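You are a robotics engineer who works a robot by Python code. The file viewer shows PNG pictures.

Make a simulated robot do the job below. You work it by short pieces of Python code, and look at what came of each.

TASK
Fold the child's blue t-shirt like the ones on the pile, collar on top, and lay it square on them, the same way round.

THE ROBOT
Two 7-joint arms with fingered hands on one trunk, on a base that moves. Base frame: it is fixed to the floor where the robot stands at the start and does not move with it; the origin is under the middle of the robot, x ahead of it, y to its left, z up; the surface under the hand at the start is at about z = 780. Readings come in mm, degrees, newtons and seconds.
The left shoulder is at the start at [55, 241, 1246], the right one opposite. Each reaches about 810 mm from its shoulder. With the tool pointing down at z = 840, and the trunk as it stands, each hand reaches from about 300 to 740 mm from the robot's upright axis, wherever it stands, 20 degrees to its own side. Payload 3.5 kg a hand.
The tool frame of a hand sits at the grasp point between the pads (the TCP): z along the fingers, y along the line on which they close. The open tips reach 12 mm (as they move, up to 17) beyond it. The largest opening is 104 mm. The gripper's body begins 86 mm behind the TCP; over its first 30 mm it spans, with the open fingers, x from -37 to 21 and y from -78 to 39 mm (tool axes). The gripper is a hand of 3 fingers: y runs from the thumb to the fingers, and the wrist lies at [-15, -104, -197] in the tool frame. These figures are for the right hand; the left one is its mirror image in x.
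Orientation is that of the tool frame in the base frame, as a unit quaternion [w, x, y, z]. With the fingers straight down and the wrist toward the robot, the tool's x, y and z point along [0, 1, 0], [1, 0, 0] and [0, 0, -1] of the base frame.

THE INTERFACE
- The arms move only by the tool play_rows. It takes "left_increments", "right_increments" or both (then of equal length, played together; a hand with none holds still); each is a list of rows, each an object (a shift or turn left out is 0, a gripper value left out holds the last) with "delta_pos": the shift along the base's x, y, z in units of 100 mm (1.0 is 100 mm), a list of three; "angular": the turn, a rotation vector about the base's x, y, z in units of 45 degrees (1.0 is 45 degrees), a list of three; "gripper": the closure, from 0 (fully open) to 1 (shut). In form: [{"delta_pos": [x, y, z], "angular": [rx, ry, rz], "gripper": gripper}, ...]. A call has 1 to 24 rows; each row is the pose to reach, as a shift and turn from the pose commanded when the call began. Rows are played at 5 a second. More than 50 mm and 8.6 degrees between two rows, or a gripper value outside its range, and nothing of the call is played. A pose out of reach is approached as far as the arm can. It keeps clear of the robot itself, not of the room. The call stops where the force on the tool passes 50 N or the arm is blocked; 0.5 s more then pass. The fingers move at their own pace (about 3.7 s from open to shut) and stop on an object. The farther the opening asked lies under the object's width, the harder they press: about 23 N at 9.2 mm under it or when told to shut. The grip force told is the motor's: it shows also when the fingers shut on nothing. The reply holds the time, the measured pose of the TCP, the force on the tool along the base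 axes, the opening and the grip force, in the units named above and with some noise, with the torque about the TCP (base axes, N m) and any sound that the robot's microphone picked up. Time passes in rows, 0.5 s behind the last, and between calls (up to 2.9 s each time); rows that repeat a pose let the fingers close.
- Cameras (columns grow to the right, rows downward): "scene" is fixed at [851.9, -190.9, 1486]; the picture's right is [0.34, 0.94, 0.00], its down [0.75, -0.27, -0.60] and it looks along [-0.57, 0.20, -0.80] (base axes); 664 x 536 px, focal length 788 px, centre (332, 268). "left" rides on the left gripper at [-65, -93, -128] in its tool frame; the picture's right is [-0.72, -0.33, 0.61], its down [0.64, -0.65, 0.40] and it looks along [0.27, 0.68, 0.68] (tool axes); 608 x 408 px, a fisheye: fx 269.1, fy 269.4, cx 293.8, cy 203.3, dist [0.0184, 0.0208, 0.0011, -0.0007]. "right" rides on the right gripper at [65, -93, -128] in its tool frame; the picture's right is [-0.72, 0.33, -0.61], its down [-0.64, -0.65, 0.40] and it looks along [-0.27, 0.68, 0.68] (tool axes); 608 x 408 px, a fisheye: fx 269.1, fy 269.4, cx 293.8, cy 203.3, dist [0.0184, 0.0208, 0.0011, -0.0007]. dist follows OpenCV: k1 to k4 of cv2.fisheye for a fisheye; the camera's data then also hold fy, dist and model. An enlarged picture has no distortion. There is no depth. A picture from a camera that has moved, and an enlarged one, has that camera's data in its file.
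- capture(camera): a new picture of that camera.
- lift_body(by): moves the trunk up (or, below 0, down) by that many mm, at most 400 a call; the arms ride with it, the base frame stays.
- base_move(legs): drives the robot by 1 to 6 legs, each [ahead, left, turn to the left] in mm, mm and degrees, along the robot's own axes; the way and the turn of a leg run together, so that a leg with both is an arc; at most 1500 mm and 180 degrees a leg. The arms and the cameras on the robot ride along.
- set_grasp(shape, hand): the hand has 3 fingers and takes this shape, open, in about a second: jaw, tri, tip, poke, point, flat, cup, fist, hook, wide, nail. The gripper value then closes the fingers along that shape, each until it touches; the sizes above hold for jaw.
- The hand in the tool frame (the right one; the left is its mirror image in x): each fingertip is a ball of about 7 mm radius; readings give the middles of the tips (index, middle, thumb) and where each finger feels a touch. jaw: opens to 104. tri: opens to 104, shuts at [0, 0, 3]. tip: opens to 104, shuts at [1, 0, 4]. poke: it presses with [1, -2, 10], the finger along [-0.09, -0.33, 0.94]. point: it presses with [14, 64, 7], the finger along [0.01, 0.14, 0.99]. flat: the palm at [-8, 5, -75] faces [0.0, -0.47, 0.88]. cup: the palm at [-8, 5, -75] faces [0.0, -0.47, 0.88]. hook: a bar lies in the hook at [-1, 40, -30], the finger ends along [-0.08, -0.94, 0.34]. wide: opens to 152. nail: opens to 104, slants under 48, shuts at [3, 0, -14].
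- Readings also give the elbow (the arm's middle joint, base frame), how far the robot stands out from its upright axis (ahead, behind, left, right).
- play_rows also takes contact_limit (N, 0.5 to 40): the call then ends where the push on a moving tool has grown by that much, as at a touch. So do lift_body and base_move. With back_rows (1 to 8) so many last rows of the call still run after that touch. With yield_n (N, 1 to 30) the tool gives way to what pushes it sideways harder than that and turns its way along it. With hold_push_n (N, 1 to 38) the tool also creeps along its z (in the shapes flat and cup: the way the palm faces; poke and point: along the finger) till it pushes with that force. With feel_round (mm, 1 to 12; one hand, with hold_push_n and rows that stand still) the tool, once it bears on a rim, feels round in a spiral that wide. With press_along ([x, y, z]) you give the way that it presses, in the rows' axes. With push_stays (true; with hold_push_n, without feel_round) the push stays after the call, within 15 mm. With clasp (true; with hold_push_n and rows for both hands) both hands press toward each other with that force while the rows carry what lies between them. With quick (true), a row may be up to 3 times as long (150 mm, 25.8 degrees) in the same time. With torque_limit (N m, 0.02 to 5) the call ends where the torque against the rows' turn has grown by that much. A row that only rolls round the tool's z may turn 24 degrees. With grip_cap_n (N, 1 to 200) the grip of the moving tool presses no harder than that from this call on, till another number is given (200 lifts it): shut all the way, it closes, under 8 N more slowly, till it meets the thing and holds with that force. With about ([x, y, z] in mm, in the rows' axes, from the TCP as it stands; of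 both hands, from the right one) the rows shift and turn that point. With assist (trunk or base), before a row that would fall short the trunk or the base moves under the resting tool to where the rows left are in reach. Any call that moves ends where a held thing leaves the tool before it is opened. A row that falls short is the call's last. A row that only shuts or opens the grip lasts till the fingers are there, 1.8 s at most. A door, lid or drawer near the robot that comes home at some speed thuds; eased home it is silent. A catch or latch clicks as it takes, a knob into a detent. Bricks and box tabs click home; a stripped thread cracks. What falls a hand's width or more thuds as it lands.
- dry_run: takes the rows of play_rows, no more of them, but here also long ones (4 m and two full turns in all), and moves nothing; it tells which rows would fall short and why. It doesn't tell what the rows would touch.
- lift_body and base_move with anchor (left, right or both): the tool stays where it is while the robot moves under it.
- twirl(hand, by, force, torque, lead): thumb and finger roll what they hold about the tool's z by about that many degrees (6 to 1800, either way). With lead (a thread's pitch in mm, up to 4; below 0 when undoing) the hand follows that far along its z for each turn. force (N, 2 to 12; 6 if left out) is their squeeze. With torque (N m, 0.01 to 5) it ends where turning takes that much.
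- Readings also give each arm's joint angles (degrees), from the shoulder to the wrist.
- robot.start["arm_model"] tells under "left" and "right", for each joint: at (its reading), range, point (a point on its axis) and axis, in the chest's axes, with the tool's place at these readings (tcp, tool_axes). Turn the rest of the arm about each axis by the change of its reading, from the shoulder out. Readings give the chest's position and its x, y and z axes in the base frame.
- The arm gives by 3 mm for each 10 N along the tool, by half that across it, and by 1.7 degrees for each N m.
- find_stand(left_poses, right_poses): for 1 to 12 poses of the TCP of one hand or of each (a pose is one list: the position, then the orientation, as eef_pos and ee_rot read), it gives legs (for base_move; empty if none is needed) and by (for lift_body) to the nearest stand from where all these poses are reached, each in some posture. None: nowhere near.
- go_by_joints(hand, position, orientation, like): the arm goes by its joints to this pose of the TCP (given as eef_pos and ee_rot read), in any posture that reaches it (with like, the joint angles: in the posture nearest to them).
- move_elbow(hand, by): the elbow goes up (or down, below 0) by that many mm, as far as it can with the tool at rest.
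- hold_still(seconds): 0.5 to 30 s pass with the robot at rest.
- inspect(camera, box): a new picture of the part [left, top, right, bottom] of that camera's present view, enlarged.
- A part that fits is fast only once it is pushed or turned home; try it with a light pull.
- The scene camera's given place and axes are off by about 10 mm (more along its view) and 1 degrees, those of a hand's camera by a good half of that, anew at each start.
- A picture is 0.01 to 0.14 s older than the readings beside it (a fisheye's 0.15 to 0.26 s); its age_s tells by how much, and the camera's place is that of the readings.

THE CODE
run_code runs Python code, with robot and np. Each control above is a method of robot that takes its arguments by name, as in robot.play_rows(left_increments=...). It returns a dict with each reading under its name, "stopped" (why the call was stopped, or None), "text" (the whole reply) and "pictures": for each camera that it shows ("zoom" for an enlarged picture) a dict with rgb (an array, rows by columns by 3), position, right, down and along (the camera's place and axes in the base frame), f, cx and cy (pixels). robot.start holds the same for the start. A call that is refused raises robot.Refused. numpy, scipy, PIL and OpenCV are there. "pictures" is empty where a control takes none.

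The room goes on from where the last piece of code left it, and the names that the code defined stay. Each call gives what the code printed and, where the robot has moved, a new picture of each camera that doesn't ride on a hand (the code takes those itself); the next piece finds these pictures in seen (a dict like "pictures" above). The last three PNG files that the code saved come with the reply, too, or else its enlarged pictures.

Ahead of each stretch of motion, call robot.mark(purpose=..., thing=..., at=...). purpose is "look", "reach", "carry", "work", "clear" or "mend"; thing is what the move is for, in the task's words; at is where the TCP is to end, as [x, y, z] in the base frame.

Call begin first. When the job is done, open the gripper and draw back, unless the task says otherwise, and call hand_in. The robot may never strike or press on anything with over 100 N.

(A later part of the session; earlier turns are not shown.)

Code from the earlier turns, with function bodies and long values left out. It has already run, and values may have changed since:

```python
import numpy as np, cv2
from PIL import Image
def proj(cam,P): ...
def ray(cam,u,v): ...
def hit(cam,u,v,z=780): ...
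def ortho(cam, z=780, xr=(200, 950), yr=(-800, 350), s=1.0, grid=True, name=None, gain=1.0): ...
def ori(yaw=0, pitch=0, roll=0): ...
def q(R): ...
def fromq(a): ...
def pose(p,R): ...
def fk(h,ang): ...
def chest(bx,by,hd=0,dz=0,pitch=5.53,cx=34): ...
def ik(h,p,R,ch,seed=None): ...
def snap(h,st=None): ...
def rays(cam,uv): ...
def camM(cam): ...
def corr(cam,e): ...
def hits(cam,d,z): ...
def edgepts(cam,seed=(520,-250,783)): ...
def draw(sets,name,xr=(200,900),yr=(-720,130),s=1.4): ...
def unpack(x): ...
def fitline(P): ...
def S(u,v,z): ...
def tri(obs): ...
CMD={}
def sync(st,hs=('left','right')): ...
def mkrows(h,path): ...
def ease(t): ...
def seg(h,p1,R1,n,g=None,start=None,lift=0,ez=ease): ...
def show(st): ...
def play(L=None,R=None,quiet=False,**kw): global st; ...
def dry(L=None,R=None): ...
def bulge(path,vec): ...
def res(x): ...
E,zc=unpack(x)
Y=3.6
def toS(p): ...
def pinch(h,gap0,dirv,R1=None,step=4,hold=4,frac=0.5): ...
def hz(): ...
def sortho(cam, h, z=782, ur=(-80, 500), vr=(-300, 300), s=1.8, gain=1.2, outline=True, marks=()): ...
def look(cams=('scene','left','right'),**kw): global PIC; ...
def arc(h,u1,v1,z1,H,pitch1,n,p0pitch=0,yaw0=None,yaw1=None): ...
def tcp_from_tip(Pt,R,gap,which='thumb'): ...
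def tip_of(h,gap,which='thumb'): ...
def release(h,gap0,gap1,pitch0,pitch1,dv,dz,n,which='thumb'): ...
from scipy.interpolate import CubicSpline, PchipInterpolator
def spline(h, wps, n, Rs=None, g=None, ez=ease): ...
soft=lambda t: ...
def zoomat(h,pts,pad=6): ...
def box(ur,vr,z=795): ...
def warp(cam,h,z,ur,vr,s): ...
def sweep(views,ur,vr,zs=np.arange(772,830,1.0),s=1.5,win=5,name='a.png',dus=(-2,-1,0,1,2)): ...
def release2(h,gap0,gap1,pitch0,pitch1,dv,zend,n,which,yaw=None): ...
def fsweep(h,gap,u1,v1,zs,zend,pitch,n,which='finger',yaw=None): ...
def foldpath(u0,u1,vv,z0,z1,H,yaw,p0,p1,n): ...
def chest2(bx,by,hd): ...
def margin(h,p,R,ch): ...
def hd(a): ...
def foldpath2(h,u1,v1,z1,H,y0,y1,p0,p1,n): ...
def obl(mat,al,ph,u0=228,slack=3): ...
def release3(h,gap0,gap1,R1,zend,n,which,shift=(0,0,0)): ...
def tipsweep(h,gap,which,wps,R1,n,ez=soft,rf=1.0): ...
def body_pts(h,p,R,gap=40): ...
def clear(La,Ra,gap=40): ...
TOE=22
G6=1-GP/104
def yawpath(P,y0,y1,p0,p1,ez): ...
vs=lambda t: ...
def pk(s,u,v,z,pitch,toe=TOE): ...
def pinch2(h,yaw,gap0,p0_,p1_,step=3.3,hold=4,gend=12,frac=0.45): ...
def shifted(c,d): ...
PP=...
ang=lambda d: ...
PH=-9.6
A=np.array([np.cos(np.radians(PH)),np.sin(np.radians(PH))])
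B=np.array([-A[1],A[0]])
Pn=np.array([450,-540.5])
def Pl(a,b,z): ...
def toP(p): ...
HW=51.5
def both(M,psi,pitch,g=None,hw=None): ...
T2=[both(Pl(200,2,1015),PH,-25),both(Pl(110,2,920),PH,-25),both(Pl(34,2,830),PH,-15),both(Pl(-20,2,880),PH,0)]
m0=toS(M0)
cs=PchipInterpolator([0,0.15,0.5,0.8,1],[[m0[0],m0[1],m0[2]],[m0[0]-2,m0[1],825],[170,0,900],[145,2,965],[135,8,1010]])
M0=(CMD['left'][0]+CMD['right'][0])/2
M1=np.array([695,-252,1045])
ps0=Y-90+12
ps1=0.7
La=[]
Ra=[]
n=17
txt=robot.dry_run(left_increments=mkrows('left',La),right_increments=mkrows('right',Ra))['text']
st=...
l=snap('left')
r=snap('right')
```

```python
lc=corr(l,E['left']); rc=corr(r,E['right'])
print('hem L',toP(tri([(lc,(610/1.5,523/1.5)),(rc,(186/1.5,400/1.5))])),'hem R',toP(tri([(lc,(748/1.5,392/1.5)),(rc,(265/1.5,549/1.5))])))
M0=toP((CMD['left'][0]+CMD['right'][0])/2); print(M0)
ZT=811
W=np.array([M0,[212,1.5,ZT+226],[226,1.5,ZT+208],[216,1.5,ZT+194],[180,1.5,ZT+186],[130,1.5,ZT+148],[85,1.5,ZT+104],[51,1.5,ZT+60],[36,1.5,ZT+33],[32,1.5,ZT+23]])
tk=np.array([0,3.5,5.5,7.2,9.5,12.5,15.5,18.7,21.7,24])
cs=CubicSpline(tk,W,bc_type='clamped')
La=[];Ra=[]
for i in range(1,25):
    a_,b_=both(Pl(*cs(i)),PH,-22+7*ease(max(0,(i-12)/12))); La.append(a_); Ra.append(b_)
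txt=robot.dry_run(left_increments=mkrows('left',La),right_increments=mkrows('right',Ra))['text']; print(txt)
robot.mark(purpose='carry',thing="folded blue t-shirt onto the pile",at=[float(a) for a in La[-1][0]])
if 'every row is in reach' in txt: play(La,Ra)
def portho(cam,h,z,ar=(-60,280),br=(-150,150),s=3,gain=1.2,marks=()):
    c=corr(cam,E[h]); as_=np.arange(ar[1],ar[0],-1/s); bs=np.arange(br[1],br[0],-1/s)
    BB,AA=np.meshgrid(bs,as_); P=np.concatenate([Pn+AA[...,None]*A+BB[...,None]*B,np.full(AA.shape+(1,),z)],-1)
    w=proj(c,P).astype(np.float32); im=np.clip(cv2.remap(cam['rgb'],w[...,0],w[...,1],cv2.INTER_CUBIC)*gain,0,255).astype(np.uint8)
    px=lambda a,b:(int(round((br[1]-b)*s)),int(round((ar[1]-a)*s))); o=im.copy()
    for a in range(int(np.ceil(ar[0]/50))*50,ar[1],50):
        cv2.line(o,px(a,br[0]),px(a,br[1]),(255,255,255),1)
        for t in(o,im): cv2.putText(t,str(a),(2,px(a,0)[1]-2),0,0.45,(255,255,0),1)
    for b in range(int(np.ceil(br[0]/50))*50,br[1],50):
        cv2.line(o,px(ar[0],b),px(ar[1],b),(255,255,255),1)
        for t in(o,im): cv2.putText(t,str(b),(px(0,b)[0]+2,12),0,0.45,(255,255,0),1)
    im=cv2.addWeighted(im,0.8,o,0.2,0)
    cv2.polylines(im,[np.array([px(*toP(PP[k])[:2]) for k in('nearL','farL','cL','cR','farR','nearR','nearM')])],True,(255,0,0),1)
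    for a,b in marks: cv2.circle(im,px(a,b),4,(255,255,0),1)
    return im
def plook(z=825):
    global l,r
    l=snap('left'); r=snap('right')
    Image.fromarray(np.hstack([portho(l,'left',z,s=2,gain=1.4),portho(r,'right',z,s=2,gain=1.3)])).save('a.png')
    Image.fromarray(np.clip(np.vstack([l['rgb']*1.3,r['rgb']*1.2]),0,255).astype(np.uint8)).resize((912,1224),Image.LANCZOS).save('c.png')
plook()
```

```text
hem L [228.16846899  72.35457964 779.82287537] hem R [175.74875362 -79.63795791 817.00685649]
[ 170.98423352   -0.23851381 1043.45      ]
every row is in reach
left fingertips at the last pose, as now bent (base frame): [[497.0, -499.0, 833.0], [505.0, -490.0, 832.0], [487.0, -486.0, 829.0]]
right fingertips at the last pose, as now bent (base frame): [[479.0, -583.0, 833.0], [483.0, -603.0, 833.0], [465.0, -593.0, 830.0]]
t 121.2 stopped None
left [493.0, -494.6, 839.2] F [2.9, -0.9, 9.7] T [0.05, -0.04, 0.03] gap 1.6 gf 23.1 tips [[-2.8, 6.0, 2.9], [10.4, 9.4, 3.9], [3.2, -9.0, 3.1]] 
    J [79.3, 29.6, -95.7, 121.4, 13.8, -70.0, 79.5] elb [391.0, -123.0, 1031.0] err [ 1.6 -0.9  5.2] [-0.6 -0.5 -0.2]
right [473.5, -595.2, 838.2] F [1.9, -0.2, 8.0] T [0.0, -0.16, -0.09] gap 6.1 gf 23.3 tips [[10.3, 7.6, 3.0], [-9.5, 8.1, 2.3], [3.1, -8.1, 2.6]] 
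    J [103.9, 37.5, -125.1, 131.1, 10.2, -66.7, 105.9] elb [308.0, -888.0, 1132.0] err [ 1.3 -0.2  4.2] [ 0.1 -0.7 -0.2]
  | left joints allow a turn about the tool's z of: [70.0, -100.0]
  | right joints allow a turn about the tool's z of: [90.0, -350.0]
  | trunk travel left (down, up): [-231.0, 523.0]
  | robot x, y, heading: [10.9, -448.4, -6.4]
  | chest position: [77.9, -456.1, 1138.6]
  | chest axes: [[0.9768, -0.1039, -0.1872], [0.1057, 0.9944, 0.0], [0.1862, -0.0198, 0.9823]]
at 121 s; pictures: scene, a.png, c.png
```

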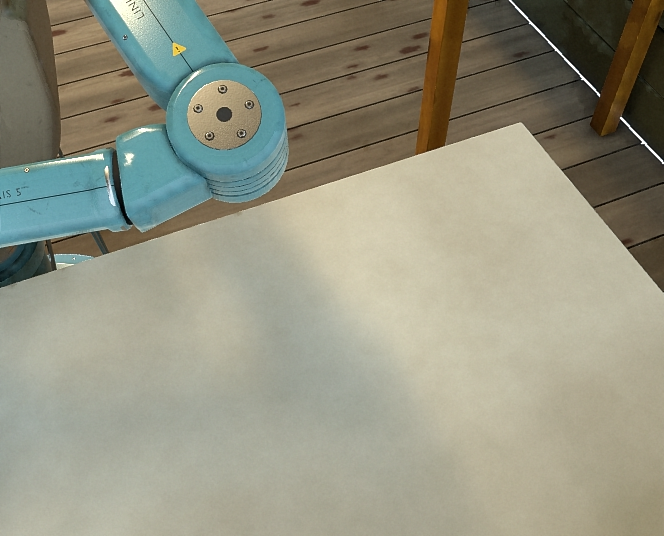

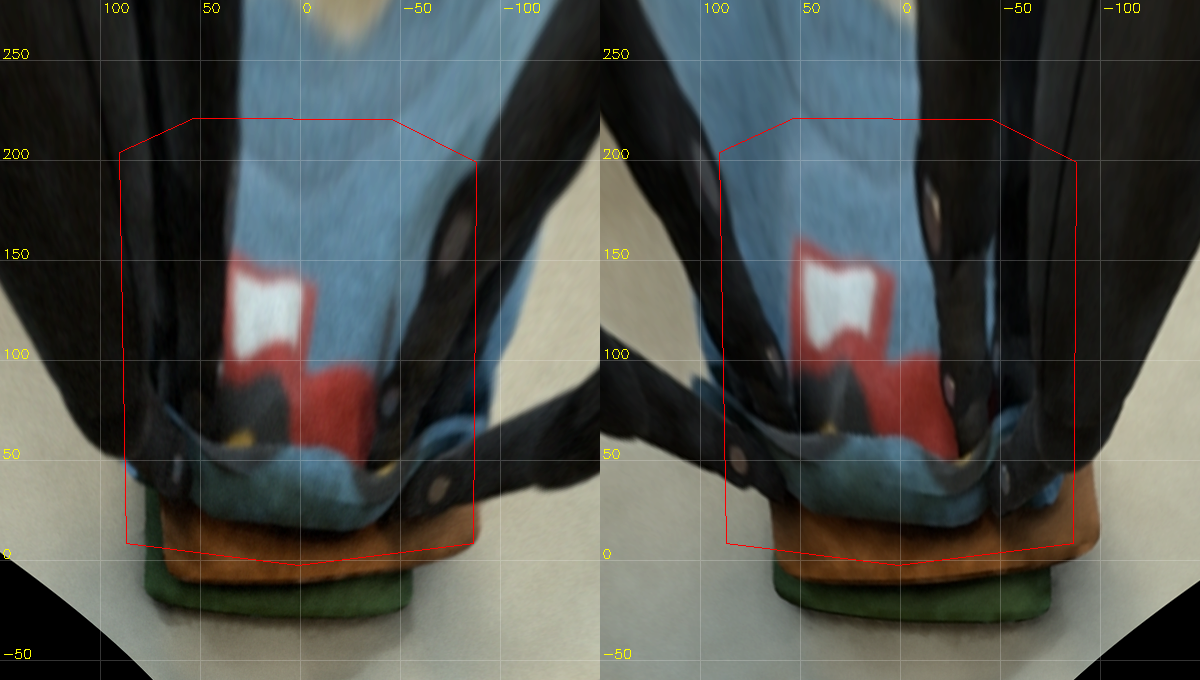

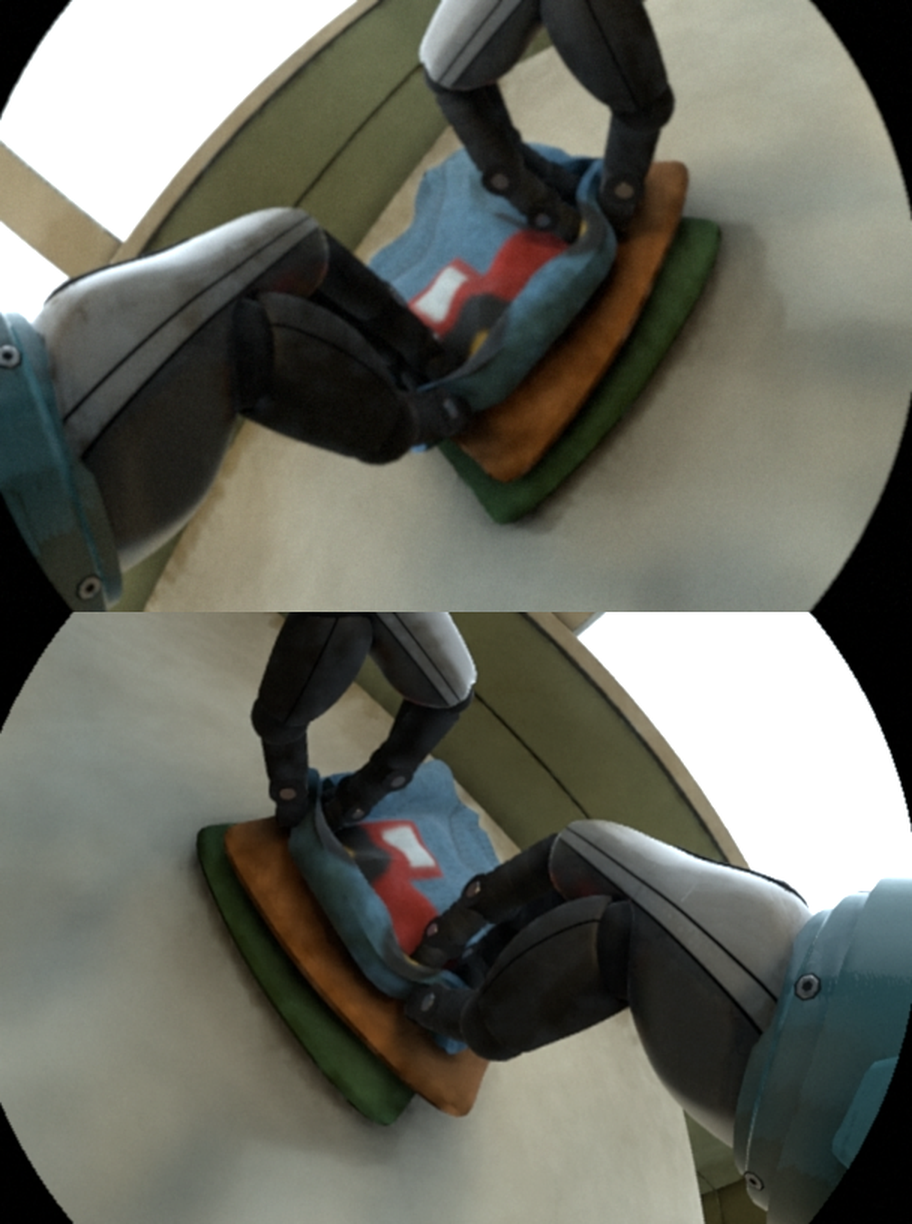

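```python
def pbox(ar,br,z): return [Pl(a,b,z) for a in ar for b in br]
zl_=zoomat('left',pbox((-15,90),(-110,100),810)); zr_=zoomat('right',pbox((-15,90),(-110,100),810))
zl2=zoomat('left',pbox((70,230),(-95,60),835)); zr2=zoomat('right',pbox((70,230),(-60,95),835))
Image.fromarray(np.hstack([zl_['rgb'],zr_['rgb']])).save('a.png'); Image.fromarray(np.clip(np.hstack([zl2['rgb'],zr2['rgb']])*1.2,0,255).astype(np.uint8)).save('b.png')
print(toP(corr(zl_,E['left'])['position']),toP(corr(zr_,E['right'])['position']),toP(st['left_eef_pos']),toP(st['right_eef_pos']))
```

```text
[-98.00498683  38.77943344 935.73800898] [-112.50670413  -35.52138113  940.53289825] [ 34.74314412  52.42827421 839.2       ] [ 32.29315732 -50.01491768 838.2       ]
at 122 s; pictures: a.png, b.png
```

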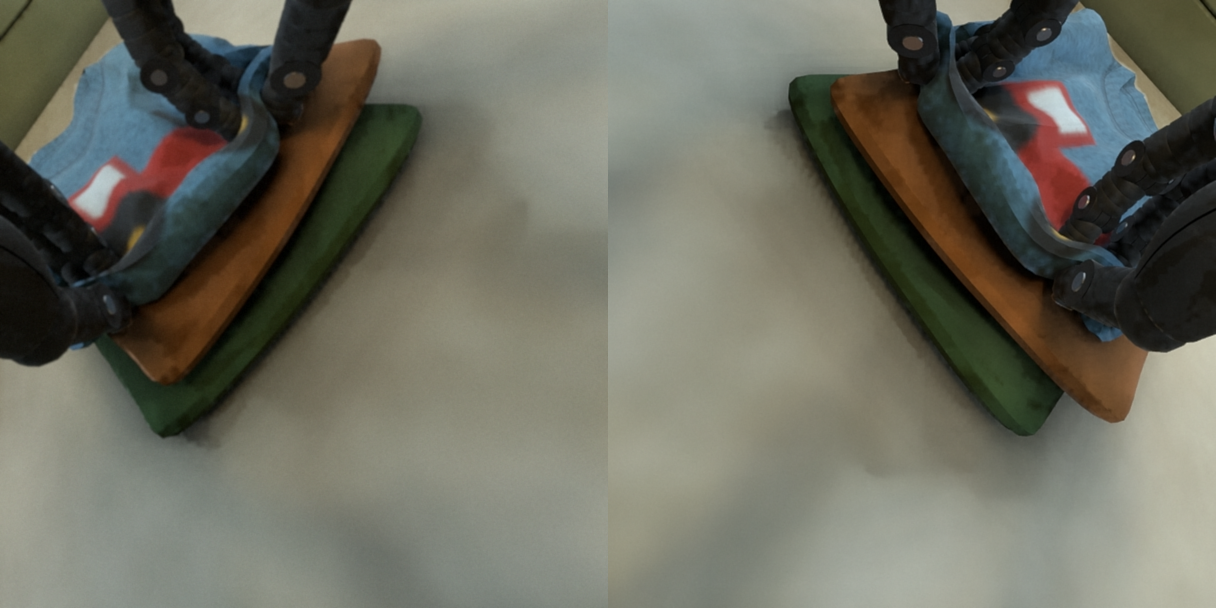

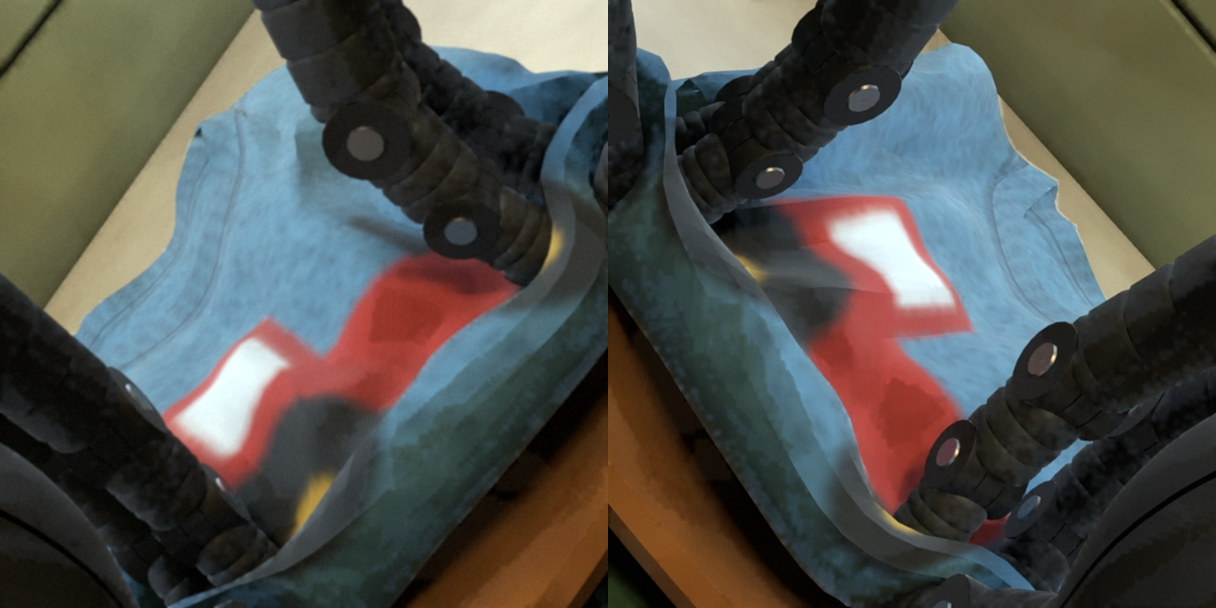

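```python
cl,cr,cl2,cr2=corr(zl_,E['left']),corr(zr_,E['right']),corr(zl2,E['left']),corr(zr2,E['right'])
def tri2(a,pa,b,pb):
    P=tri([(a,pa),(b,pb)]); return toP(P).round(1),round(float(np.linalg.norm(proj(a,P)-pa)+np.linalg.norm(proj(b,P)-pb)),1)
print('orange NL',tri2(cl,(166,378),cr,(227,82)),'NR',tri2(cl,(376,44),cr,(512,419)))
print('green NL',tri2(cl,(166,432),cr,(184,84)),'NR',tri2(cl,(417,110),cr,(418,433)))
print('cab corner',tri2(cl2,(268,319),cr2,(365,331)),'win',tri2(cl2,(290,365),cr2,(346,305)))
def psweep(views,ar,br,zs,s=1.5,win=5,name='a.png',ds=(-2,-1,0,1,2),thr=0.4):
    def wp(cam,h,z):
        c=corr(cam,E[h]); BB,AA=np.meshgrid(np.arange(br[1],br[0],-1/s),np.arange(ar[1],ar[0],-1/s))
        P=np.concatenate([Pn+AA[...,None]*A+BB[...,None]*B,np.full(AA.shape+(1,),z)],-1); w=proj(c,P).astype(np.float32)
        return cv2.remap(cam['rgb'].astype(np.float32),w[...,0],w[...,1],cv2.INTER_LINEAR)
    g=lambda a,k:cv2.GaussianBlur(a,(0,0),k*s); sc=[]; ims=[]
    for z in zs:
        F=[]
        for h,c in views:
            im=wp(c,h,z); a=np.log(im.mean(2)+5); a=g(a,0.7)-g(a,3); F.append(a/np.sqrt(g(a*a,win)+1e-6))
            if h==views[0][0]: ims.append(im)
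        sc.append(np.max([g(F[0]*np.roll(F[1],d,0),win) for d in ds],0))
    sc=np.array(sc); k=sc.argmax(0); Hm=zs[k]; C=sc.max(0)
    base=np.clip(np.take_along_axis(np.array(ims),k[None,...,None],0)[0]*1.3,0,255).astype(np.uint8); base[C<thr]=0
    K=3; im=cv2.resize(base,None,fx=K,fy=K)
    for a in range(int(np.ceil(ar[0]/20))*20+20,ar[1],20):
        for b in range(int(np.ceil(br[0]/20))*20+20,br[1],20):
            r_,c_=int((ar[1]-a)*s),int((br[1]-b)*s); cv2.putText(im,str(a),(0,r_*K+4),0,0.45,(255,255,0),1); cv2.putText(im,str(b),(c_*K-10,12),0,0.45,(255,255,0),1)
            if C[r_,c_]>thr: cv2.putText(im,str(int(Hm[r_,c_])),(c_*K-12,r_*K+4),0,0.45,(255,255,255),1)
    Image.fromarray(im).save(name); return Hm,C
psweep([('left',zl2),('right',zr2)],(30,250),(-100,100),np.arange(810,885,1.0),name='b.png',win=6);
```

```text
orange NL (array([  4.,  66., 817.]), 6.1) NR (array([  28.3, -108.2,  806.3]), 6.3)
green NL (array([  8.1,  85.9, 793.1]), 2.8) NR (array([  4.6, -85.8, 786.6]), 0.2)
cab corner (array([111.2,  -3.2, 837.5]), 8.8) win (array([ 93.6,   4.2, 839.6]), 56.2)
at 122 s; pictures: b.png
```

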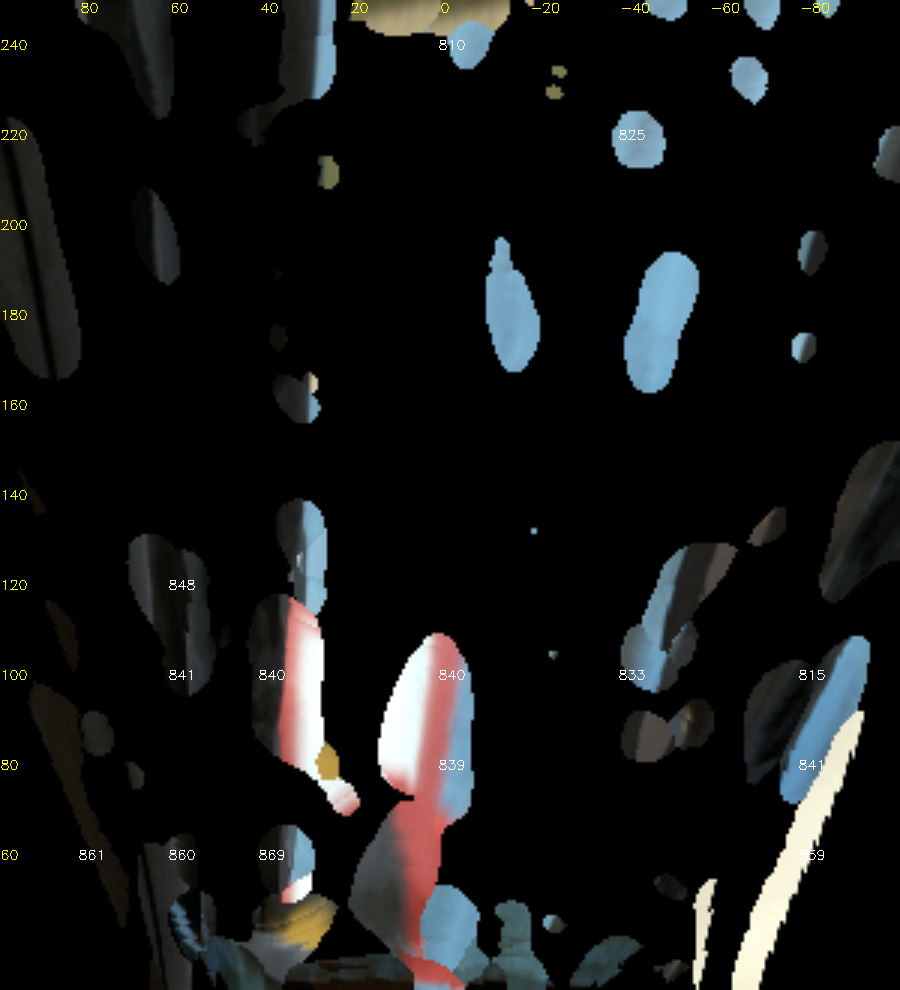

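```python
E['none']=np.zeros(6)
Image.fromarray(np.hstack([portho(lc,'none',810,s=2,gain=1.4),portho(rc,'none',810,s=2,gain=1.3)])).save('a.png')
print('orange FL',tri2(lc,(611/1.5,548/1.5),rc,(163/1.5,376/1.5)),'FR',tri2(lc,(752/1.5,388/1.5),rc,(275/1.5,553/1.5)))
Image.fromarray(np.hstack([portho(PIC['left'],'left',812,s=2,gain=1.4),portho(PIC['right'],'right',812,s=2,gain=1.3)])).save('b.png')
Image.fromarray(np.vstack([np.hstack([portho(zl2,'left',z,ar=(80,280),br=(-110,110),s=2.2,gain=1.3),portho(zr2,'right',z,ar=(80,280),br=(-110,110),s=2.2,gain=1.3)]) for z in (835,850)])).save('c.png')
```

```text
orange FL (array([186.3,  81.7, 832.1]), 3.3) FR (array([181. , -88. , 809.4]), 2.7)
at 122 s; pictures: a.png, b.png, c.png
```

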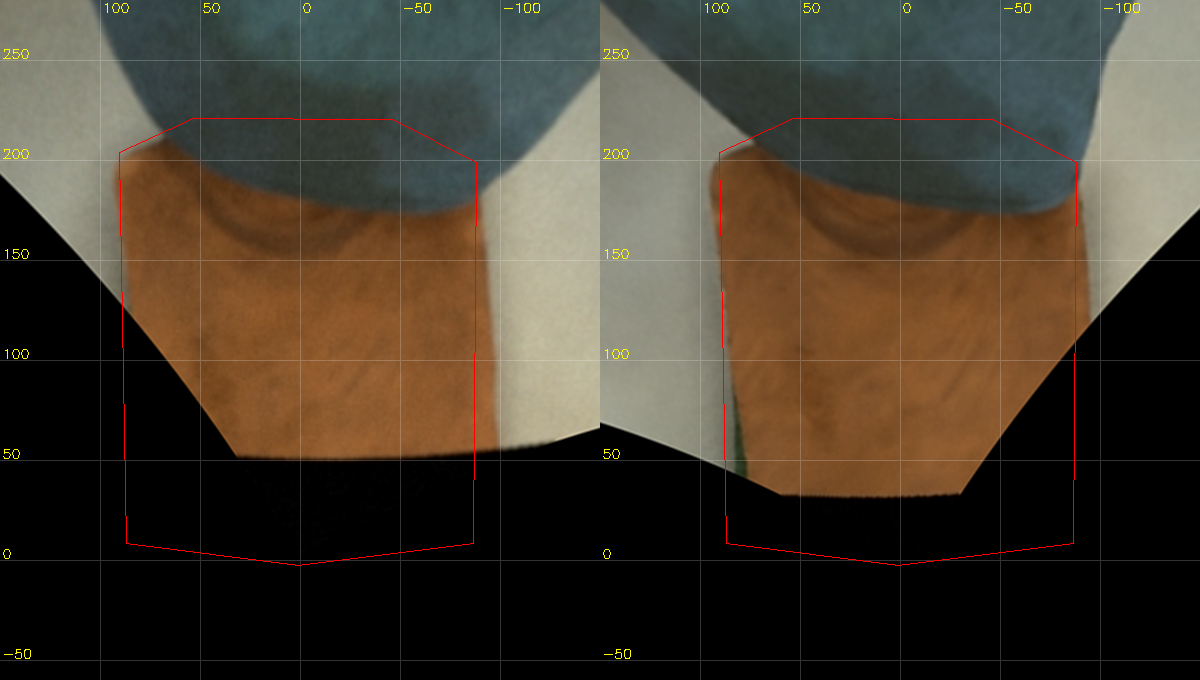

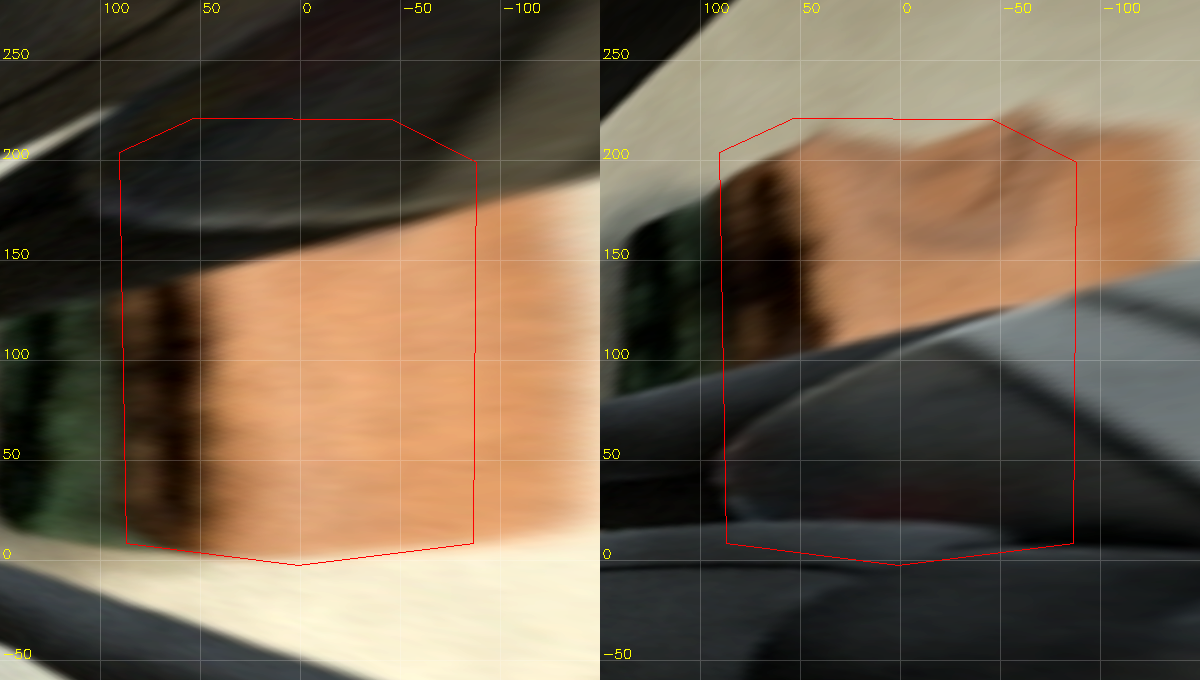

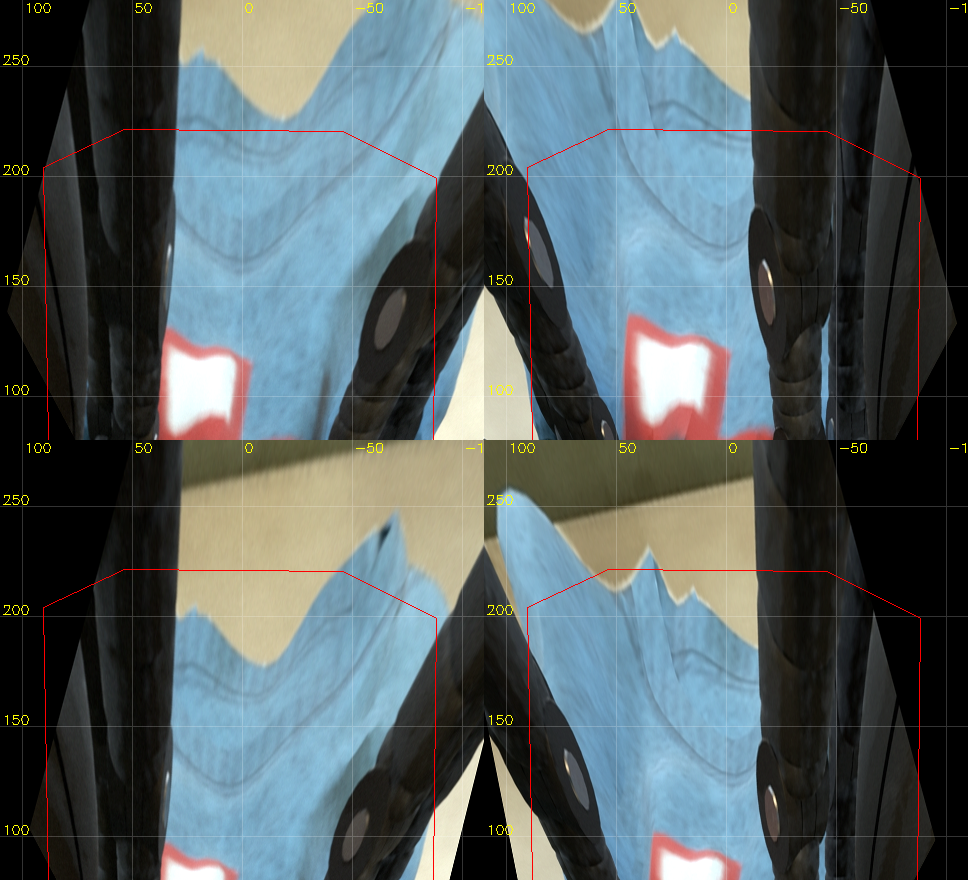

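```python
pl0=CMD['left'][0].copy(); Rl0=CMD['left'][1]
CMD['right'][0]=CMD['right'][0]+np.array([0.5,0,1.0]); CMD['left'][0]=CMD['left'][0]+np.array([0.5,-0.5,1.5]); pl0=CMD['left'][0].copy()
A3=np.r_[A,0]; B3=np.r_[B,0]
Ra=release3('right',6,36,ori(PH+TOE,-6),846,7,'finger')
p=Ra[-1]; P=np.array([toP(p[0]),toP(p[0])+[-4,-6,28],[50,-140,878],[150,-185,850],[205,-190,828]]); cs=PchipInterpolator([0,0.15,0.5,0.8,1],P)
for i in range(1,18):
    t=soft(i/17); k=ease(np.clip((t-0.15)/0.85,0,1)); Ra.append((Pl(*cs(t)),ori(PH+TOE+(55-TOE)*k,-6-22*k),p[2]))
La=[(pl0+np.array([0,0,min(9,3*(i+1))]),Rl0,None) for i in range(24)]
print(clear(La,Ra,30)); txt=robot.dry_run(left_increments=mkrows('left',La),right_increments=mkrows('right',Ra))['text']; print(txt)
robot.mark(purpose='look',thing="side of the folded blue t-shirt on the pile",at=[float(a) for a in Ra[-1][0]])
if 'every row is in reach' in txt:
    play(La,Ra)
    zr_=zoomat('right',[Pl(a,-90,z) for a in(-10,230) for z in(780,870)]); zr2=zoomat('right',[Pl(a,-90,z) for a in(130,230) for z in(790,875)]); zl_=zoomat('left',pbox((-15,220),(-110,100),820))
```

```text
[30, 30, 30, 30, 30, 31, 31, 34, 40, 46, 51, 63, 83, 109, 130, 145, 161, 179, 195, 206, 216, 224, 231, 236]
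every row is in reach
left fingertips at the last pose, as now bent (base frame): [[497.0, -499.0, 842.0], [505.0, -490.0, 841.0], [487.0, -486.0, 838.0]]
right fingertips at the last pose, as now bent (base frame): [[619.0, -749.0, 828.0], [633.0, -763.0, 829.0], [613.0, -765.0, 821.0]]
t 128.7 stopped None
left [491.8, -493.5, 843.0] F [1.1, 0.3, 1.3] T [-0.03, 0.1, -0.07] gap 1.4 gf 22.3 tips [[-2.8, 6.0, 2.9], [10.4, 9.4, 3.9], [3.2, -9.0, 3.1]] 
    J [79.7, 29.7, -95.3, 121.9, 15.2, -70.5, 79.0] elb [392.0, -122.0, 1034.0] err [-0.1  0.7 -1.5] [-0.4 -0.  -0.2]
right [619.7, -760.9, 826.9] F [-2.6, 0.4, 0.3] T [-0.08, -0.15, -0.28] gap 37.8 gf 0.1 tips [[5.6, 24.9, 4.2], [-10.7, 24.8, 3.7], [0.4, -26.2, 3.4]] 
    J [96.1, 48.4, -121.3, 69.7, 18.4, 29.2, 65.7] elb [266.0, -928.0, 1103.0] err [-0.7  1.1 -1.1] [-0.1  0.2 -0.2]
  | left joints allow a turn about the tool's z of: [70.0, -100.0]
  | right joints allow a turn about the tool's z of: [200.0, -50.0]
  | trunk travel left (down, up): [-232.0, 522.0]
  | robot x, y, heading: [10.8, -448.3, -6.4]
  | chest position: [78.4, -456.1, 1139.1]
  | chest axes: [[0.9768, -0.1039, -0.1874], [0.1057, 0.9944, -0.0001], [0.1863, -0.0197, 0.9823]]
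at 129 s; pictures: scene, 262_zoom.png, 264_zoom.png, 266_zoom.png
```

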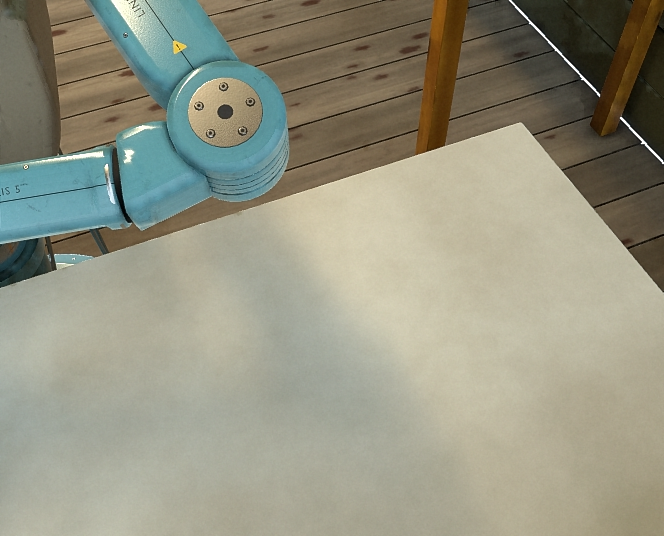

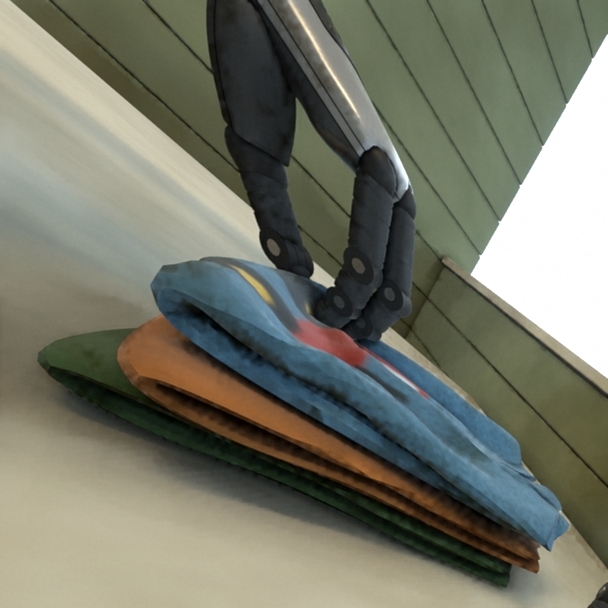

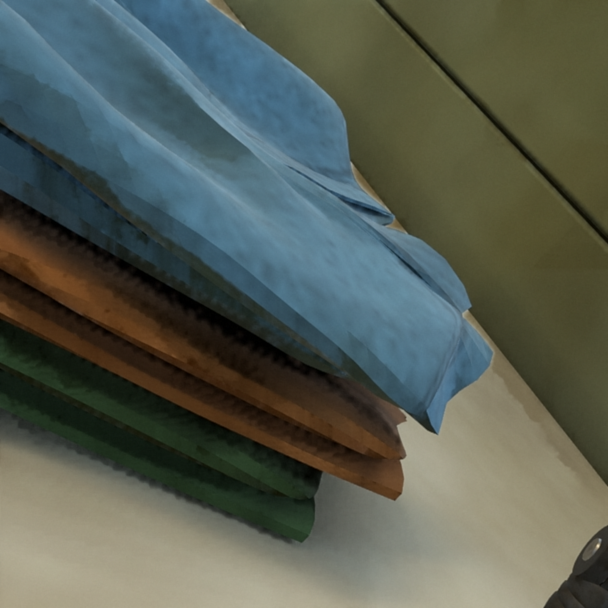

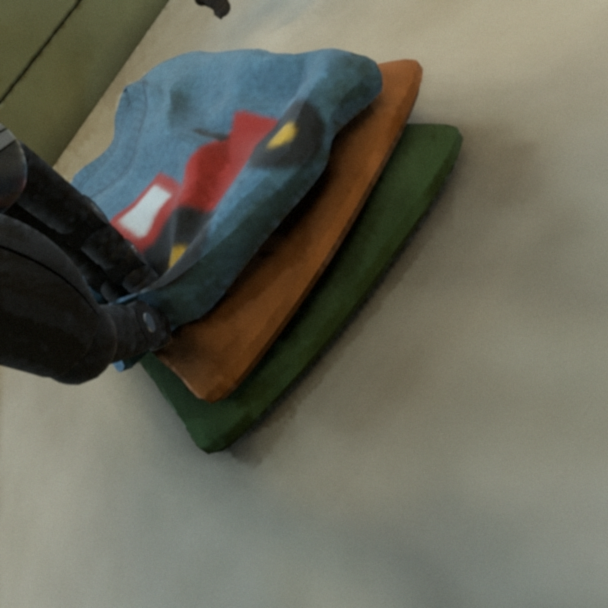

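```python
def sideview(cam,h,b,ar=(-30,250),zr=(765,890),s=4,gain=1.4):
    c=corr(cam,E[h]); AA,ZZ=np.meshgrid(np.arange(ar[0],ar[1],1/s),np.arange(zr[1],zr[0],-1/s))
    P=np.concatenate([Pn+AA[...,None]*A+b*B,ZZ[...,None]],-1); w=proj(c,P).astype(np.float32)
    im=np.clip(cv2.remap(cam['rgb'],w[...,0],w[...,1],cv2.INTER_CUBIC)*gain,0,255).astype(np.uint8)
    for a in range(0,ar[1],25): cv2.putText(im,str(a),(int((a-ar[0])*s)-8,12),0,0.45,(255,255,0),1); cv2.line(im,(int((a-ar[0])*s),14),(int((a-ar[0])*s),24),(255,255,0),1)
    for z in range(770,zr[1],10): cv2.putText(im,str(z),(0,int((zr[1]-z)*s)+4),0,0.45,(255,255,0),1)
    return im
Image.fromarray(sideview(zr_,'right',-88)).save('a.png')
cR=corr(zr2,E['right']); cR1=corr(zr_,E['right']); cL=corr(zl_,E['left']); print(toP(cR['position']))
# far-left shoulder corner: earlier right view + present side view
print('L shoulder',tri2(cr2,(368,55),cR,(340,110)))
print('L collar tip',tri2(cr2,(448,185),cR,(393,220)))
print('R collar tip',tri2(cL,(128,86),cR,(468,308)))
for uv in[(250,50),(300,78),(340,110),(355,185),(393,220)]:
    w=ray(cR,*uv); print(uv,[toP(cR['position']+w*(b-toP(cR['position'])[1])/(w[:2]@B)).round().tolist() for b in(40,60,80)])
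zl2b=zoomat('left',pbox((100,230),(-95,100),840))
Image.fromarray(np.clip(zl2b['rgb']*1.3,0,255).astype(np.uint8)).save('b.png')
```

```text
[  64.6594912  -270.81861444  900.07390344]
L shoulder (array([204.7,  81.7, 861.9]), 1.5)
L collar tip (array([224.3,  33. , 849.7]), 3.1)
R collar tip (array([210.5, -59.7, 857.3]), 4.6)
(250, 50) [[156.0, 40.0, 862.0], [161.0, 60.0, 859.0], [167.0, 80.0, 857.0]]
(300, 78) [[172.0, 40.0, 865.0], [179.0, 60.0, 863.0], [186.0, 80.0, 861.0]]
(340, 110) [[188.0, 40.0, 866.0], [196.0, 60.0, 864.0], [204.0, 80.0, 862.0]]
(355, 185) [[208.0, 40.0, 849.0], [217.0, 60.0, 846.0], [226.0, 80.0, 843.0]]
(393, 220) [[228.0, 40.0, 848.0], [238.0, 60.0, 845.0], [249.0, 80.0, 841.0]]
at 129 s; pictures: a.png, b.png
```

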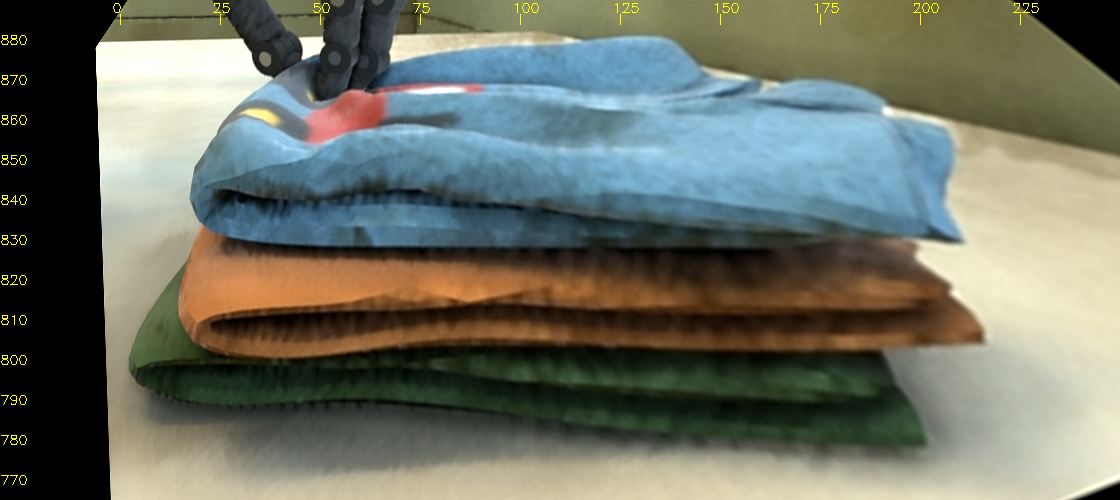

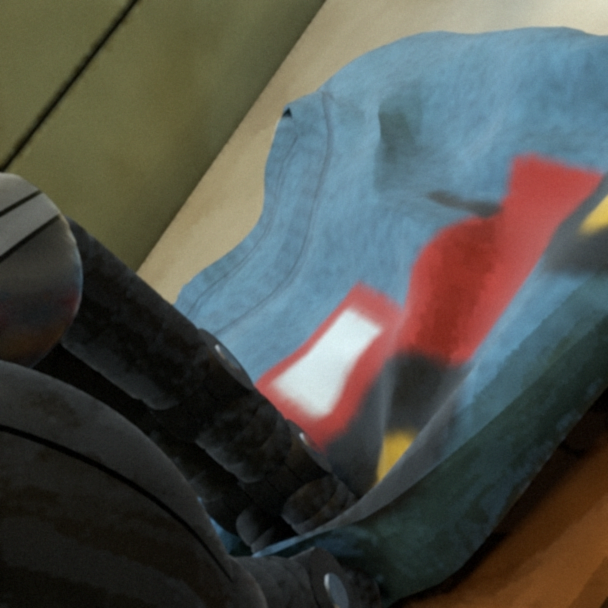

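```python
CMD['right'][0]=CMD['right'][0]+np.array([-0.7,1.1,-0.5])
Rp=ori(PH+88,-32)
def tcpF(a,b,z): return tcp_from_tip(Pl(a,b,z),Rp,2,'finger')
Ra=spline('right',[tcpF(130,-165,826),tcpF(50,-140,813),tcpF(48,-122,810)],13,Rp,0.975,ez=soft)
dry(None,Ra+[(tcpF(48,-96,810),Rp,None)])
robot.mark(purpose='mend',thing="top shirt of the pile, push it back square",at=[float(a) for a in tcpF(48,-96,810)])
play(None,Ra,quiet=True)
Ra=[(tcpF(48,b,810),Rp,None) for b in np.linspace(-118,-97,7)]
play(None,Ra,contact_limit=6)
zl_=zoomat('left',pbox((-15,120),(-110,100),810)); zr_=zoomat('right',[Pl(a,b,z) for a in(-15,60) for z in(780,860) for b in(-100,90)])
```

```text
every row is in reach
right fingertips at the last pose, as now bent (base frame): [[479.0, -628.0, 818.0], [495.0, -632.0, 818.0], [476.0, -672.0, 791.0]]
t 133.5 stopped None
left [491.5, -493.4, 843.1] F [0.9, 1.1, 1.1] T [-0.02, 0.12, -0.07] gap 1.4 gf 22.9 tips [[-2.8, 6.0, 2.9], [10.4, 9.4, 3.9], [3.2, -9.0, 3.1]] 
    J [79.7, 29.8, -95.3, 121.9, 15.2, -70.5, 79.0] elb [392.0, -122.0, 1034.0] err [-0.4  0.8 -1.4] [-0.2 -0.1 -0.1]
right [479.5, -653.6, 808.5] F [-4.3, -2.9, 2.4] T [0.06, -0.26, -0.5] gap 4.0 gf 0.1 tips [[5.9, 7.6, 4.7], [-11.0, 8.5, 3.9], [0.1, -9.8, 3.3]] 
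    J [93.0, 50.7, -121.7, 85.8, 6.4, 43.8, 56.4] elb [254.0, -936.0, 1092.0] err [ 0.  -1.3  0.2] [ 0.3 -0.  -0.1]
  | right_touch: [-, [-10.7, 27.1, 0.7], -]
  | right joints allow a turn about the tool's z of: [210.0, -360.0]
  | trunk travel left (down, up): [-232.0, 522.0]
  | robot x, y, heading: [10.8, -448.3, -6.4]
  | chest position: [78.1, -456.3, 1139.2]
  | chest axes: [[0.9768, -0.1039, -0.187], [0.1057, 0.9944, 0.0001], [0.186, -0.0199, 0.9824]]
at 134 s; pictures: scene, 274_zoom.png, 276_zoom.png
```

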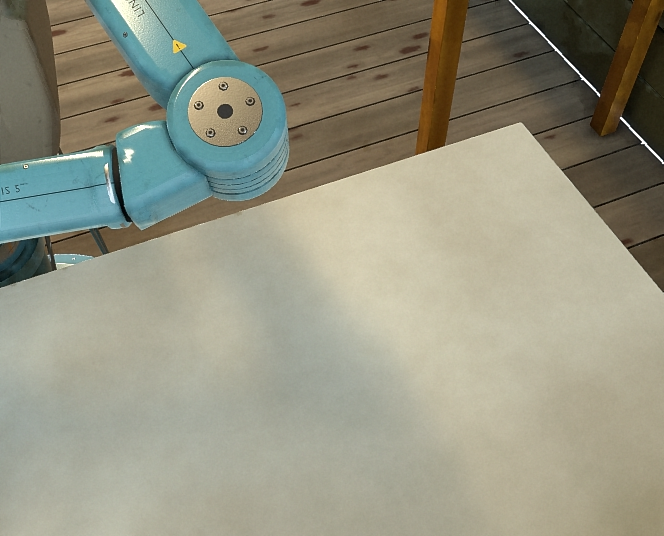

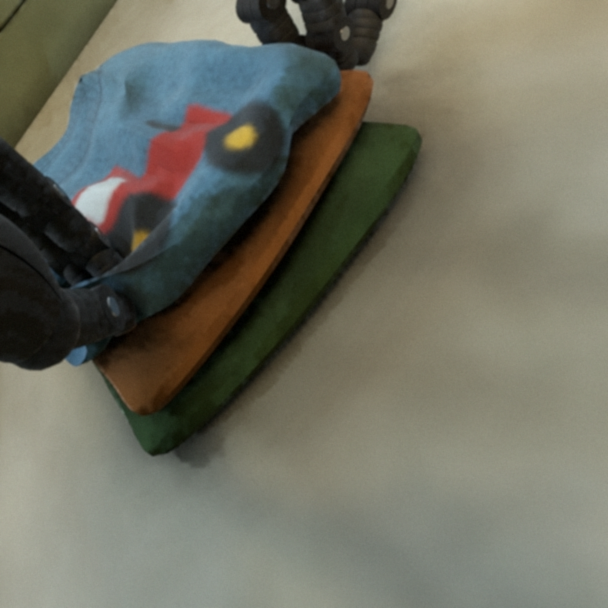

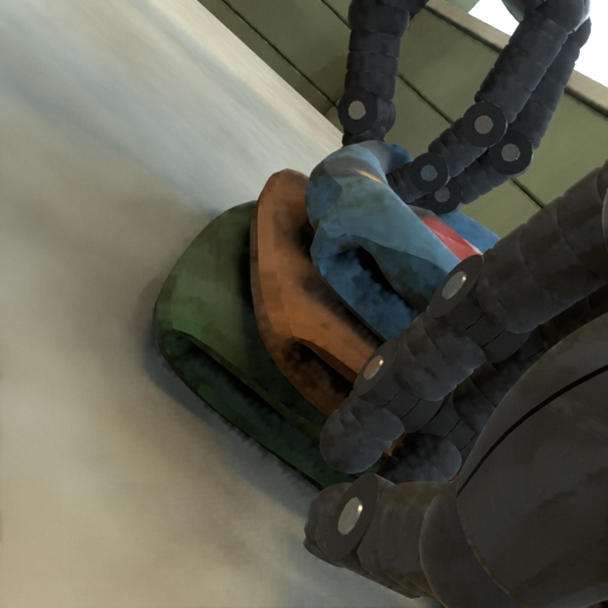

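```python
cl,cr=corr(zl_,E['left']),corr(zr_,E['right'])
print('orange NL',tri2(cl,(143,411),cr,(288,171)),'NR',tri2(cl,(370,76),cr,(272,340)))
print('green NL',tri2(cl,(157,453),cr,(250,203)),'NR',tri2(cl,(418,132),cr,(160,335)))
print('single view, same heights as before: oNL',toP(hit(cl,143,411,817)),'oNR',toP(hit(cl,370,76,806.3)),'gNL',toP(hit(cl,157,453,793)),'gNR',toP(hit(cl,418,132,786.6)))
print('blue NR',tri2(cl,(338,72),cr,(315,255)))
Image.fromarray(np.hstack([portho(zl_,'left',812,ar=(-30,150),s=2.4,br=(-125,125),gain=1.4),portho(zl_,'left',791,ar=(-30,150),s=2.4,br=(-125,125),gain=1.4)])).save('a.png')
```

```text
orange NL (array([ 11.9,  84.7, 814.5]), 11.6) NR (array([ 18.2, -82.3, 811.2]), 0.8)
green NL (array([ 11.6,  97.8, 791.8]), 4.3) NR (array([  0. , -71. , 790.4]), 1.5)
single view, same heights as before: oNL [  6.89914621  83.2853737  817.        ] oNR [ 22.77701871 -87.04371369 806.3       ] gNL [  9.62374339  97.1193826  793.        ] gNR [  2.28839293 -73.79618513 786.6       ]
blue NR (array([ 15.2, -67.3, 829.7]), 3.4)
at 134 s; pictures: a.png
```

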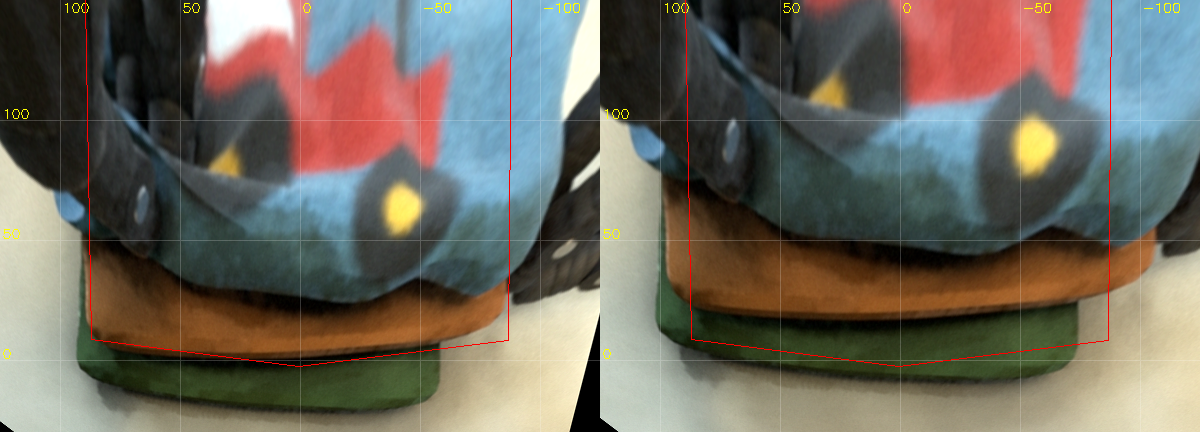

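```python
a0=toP(CMD['right'][0])
P=np.array([a0,a0+[0,-25,6],a0+[25,-45,60],[150,-135,950]]); cs=PchipInterpolator([0,0.18,0.5,1],P); Ra=[]
for i in range(1,17):
    t=soft(i/16); k=ease(np.clip((t-0.1)/0.9,0,1))*0.5+0.5*np.clip((t-0.1)/0.9,0,1); Ra.append((Pl(*cs(t)),ori(PH+88-68*k,-32+50*k),G6))
dry(None,Ra); print(clear([CMD['left']+[0]]*16,Ra))
robot.mark(purpose='clear',thing="pile",at=[float(a) for a in Ra[-1][0]])
play(None,Ra)
zr_=zoomat('right',pbox((-15,240),(-105,105),830)); print(toP(corr(zr_,E['right'])['position']))
Image.fromarray(portho(zr_,'right',835,gain=1.3)).save('a.png'); Image.fromarray(zr_['rgb']).save('b.png')
```

```text
right hand would fall short: row 13, 14, 15, 16 (row 13: joint 6, 7 at its end (1 is at the shoulder); short by 8.0 mm and 3.0 degrees; another posture of the arm reaches the last pose; with assist the robot looks for a place from which the rows are in reach)
right fingertips at the last pose, as now bent (base frame): [[581.0, -693.0, 943.0], [585.0, -709.0, 943.0], [566.0, -701.0, 950.0]]
[105, 112, 118, 121, 124, 126, 128, 131, 136, 143, 152, 161, 169, 173, 175, 178]
Traceback (most recent call last):
  File "code76", line 8, in <module>
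    play(None,Ra)
    ~~~~^^^^^^^^^
  File "code14", line 34, in play
    st=robot.play_rows(**a,**kw)
Refused: row 8 steps farther than a row can; nothing moved
at 134 s; pictures: scene
```

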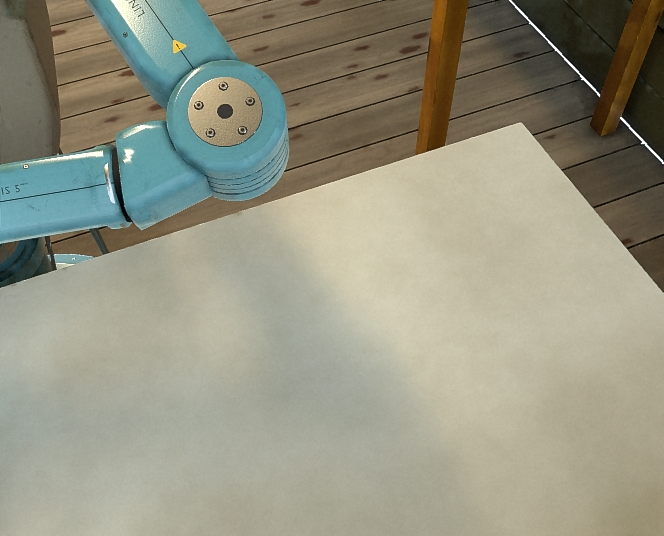

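```python
def upath(end,yaw,pitch,n=18):
    P=np.array([a0,a0+[0,-25,6],a0+[25,-40,60],end]); cs=PchipInterpolator([0,0.16,0.45,1],P); o=[]
    for i in range(1,n+1):
        t=soft(i/n); k=np.clip((t-0.1)/0.9,0,1); o.append((Pl(*cs(t)),ori(PH+88+(yaw-88)*k,-32+(pitch+32)*k),G6))
    return o
for end,yaw,pitch in [((190,-80,960),65,5),((170,-120,960),45,5),((120,-130,960),30,0),((200,-60,960),80,0)]:
    Ra=upath(np.array(end,float),yaw,pitch); print(end,yaw,pitch,robot.dry_run(right_increments=mkrows('right',Ra))['text'].split('\n')[0],min(clear([CMD['left']+[0]]*18,Ra)), toP(Ra[-1][0]+Ra[-1][1].apply([65,-93,-128])).round())
```

```text
(190, -80, 960) 65 5 every row is in reach 105 [  97. -126. 1096.]
(170, -120, 960) 45 5 every row is in reach 105 [  66. -132. 1096.]
(120, -130, 960) 30 0 every row is in reach 105 [   7. -120. 1088.]
(200, -60, 960) 80 0 every row is in reach 105 [ 120. -140. 1088.]
at 134 s; pictures: scene
```

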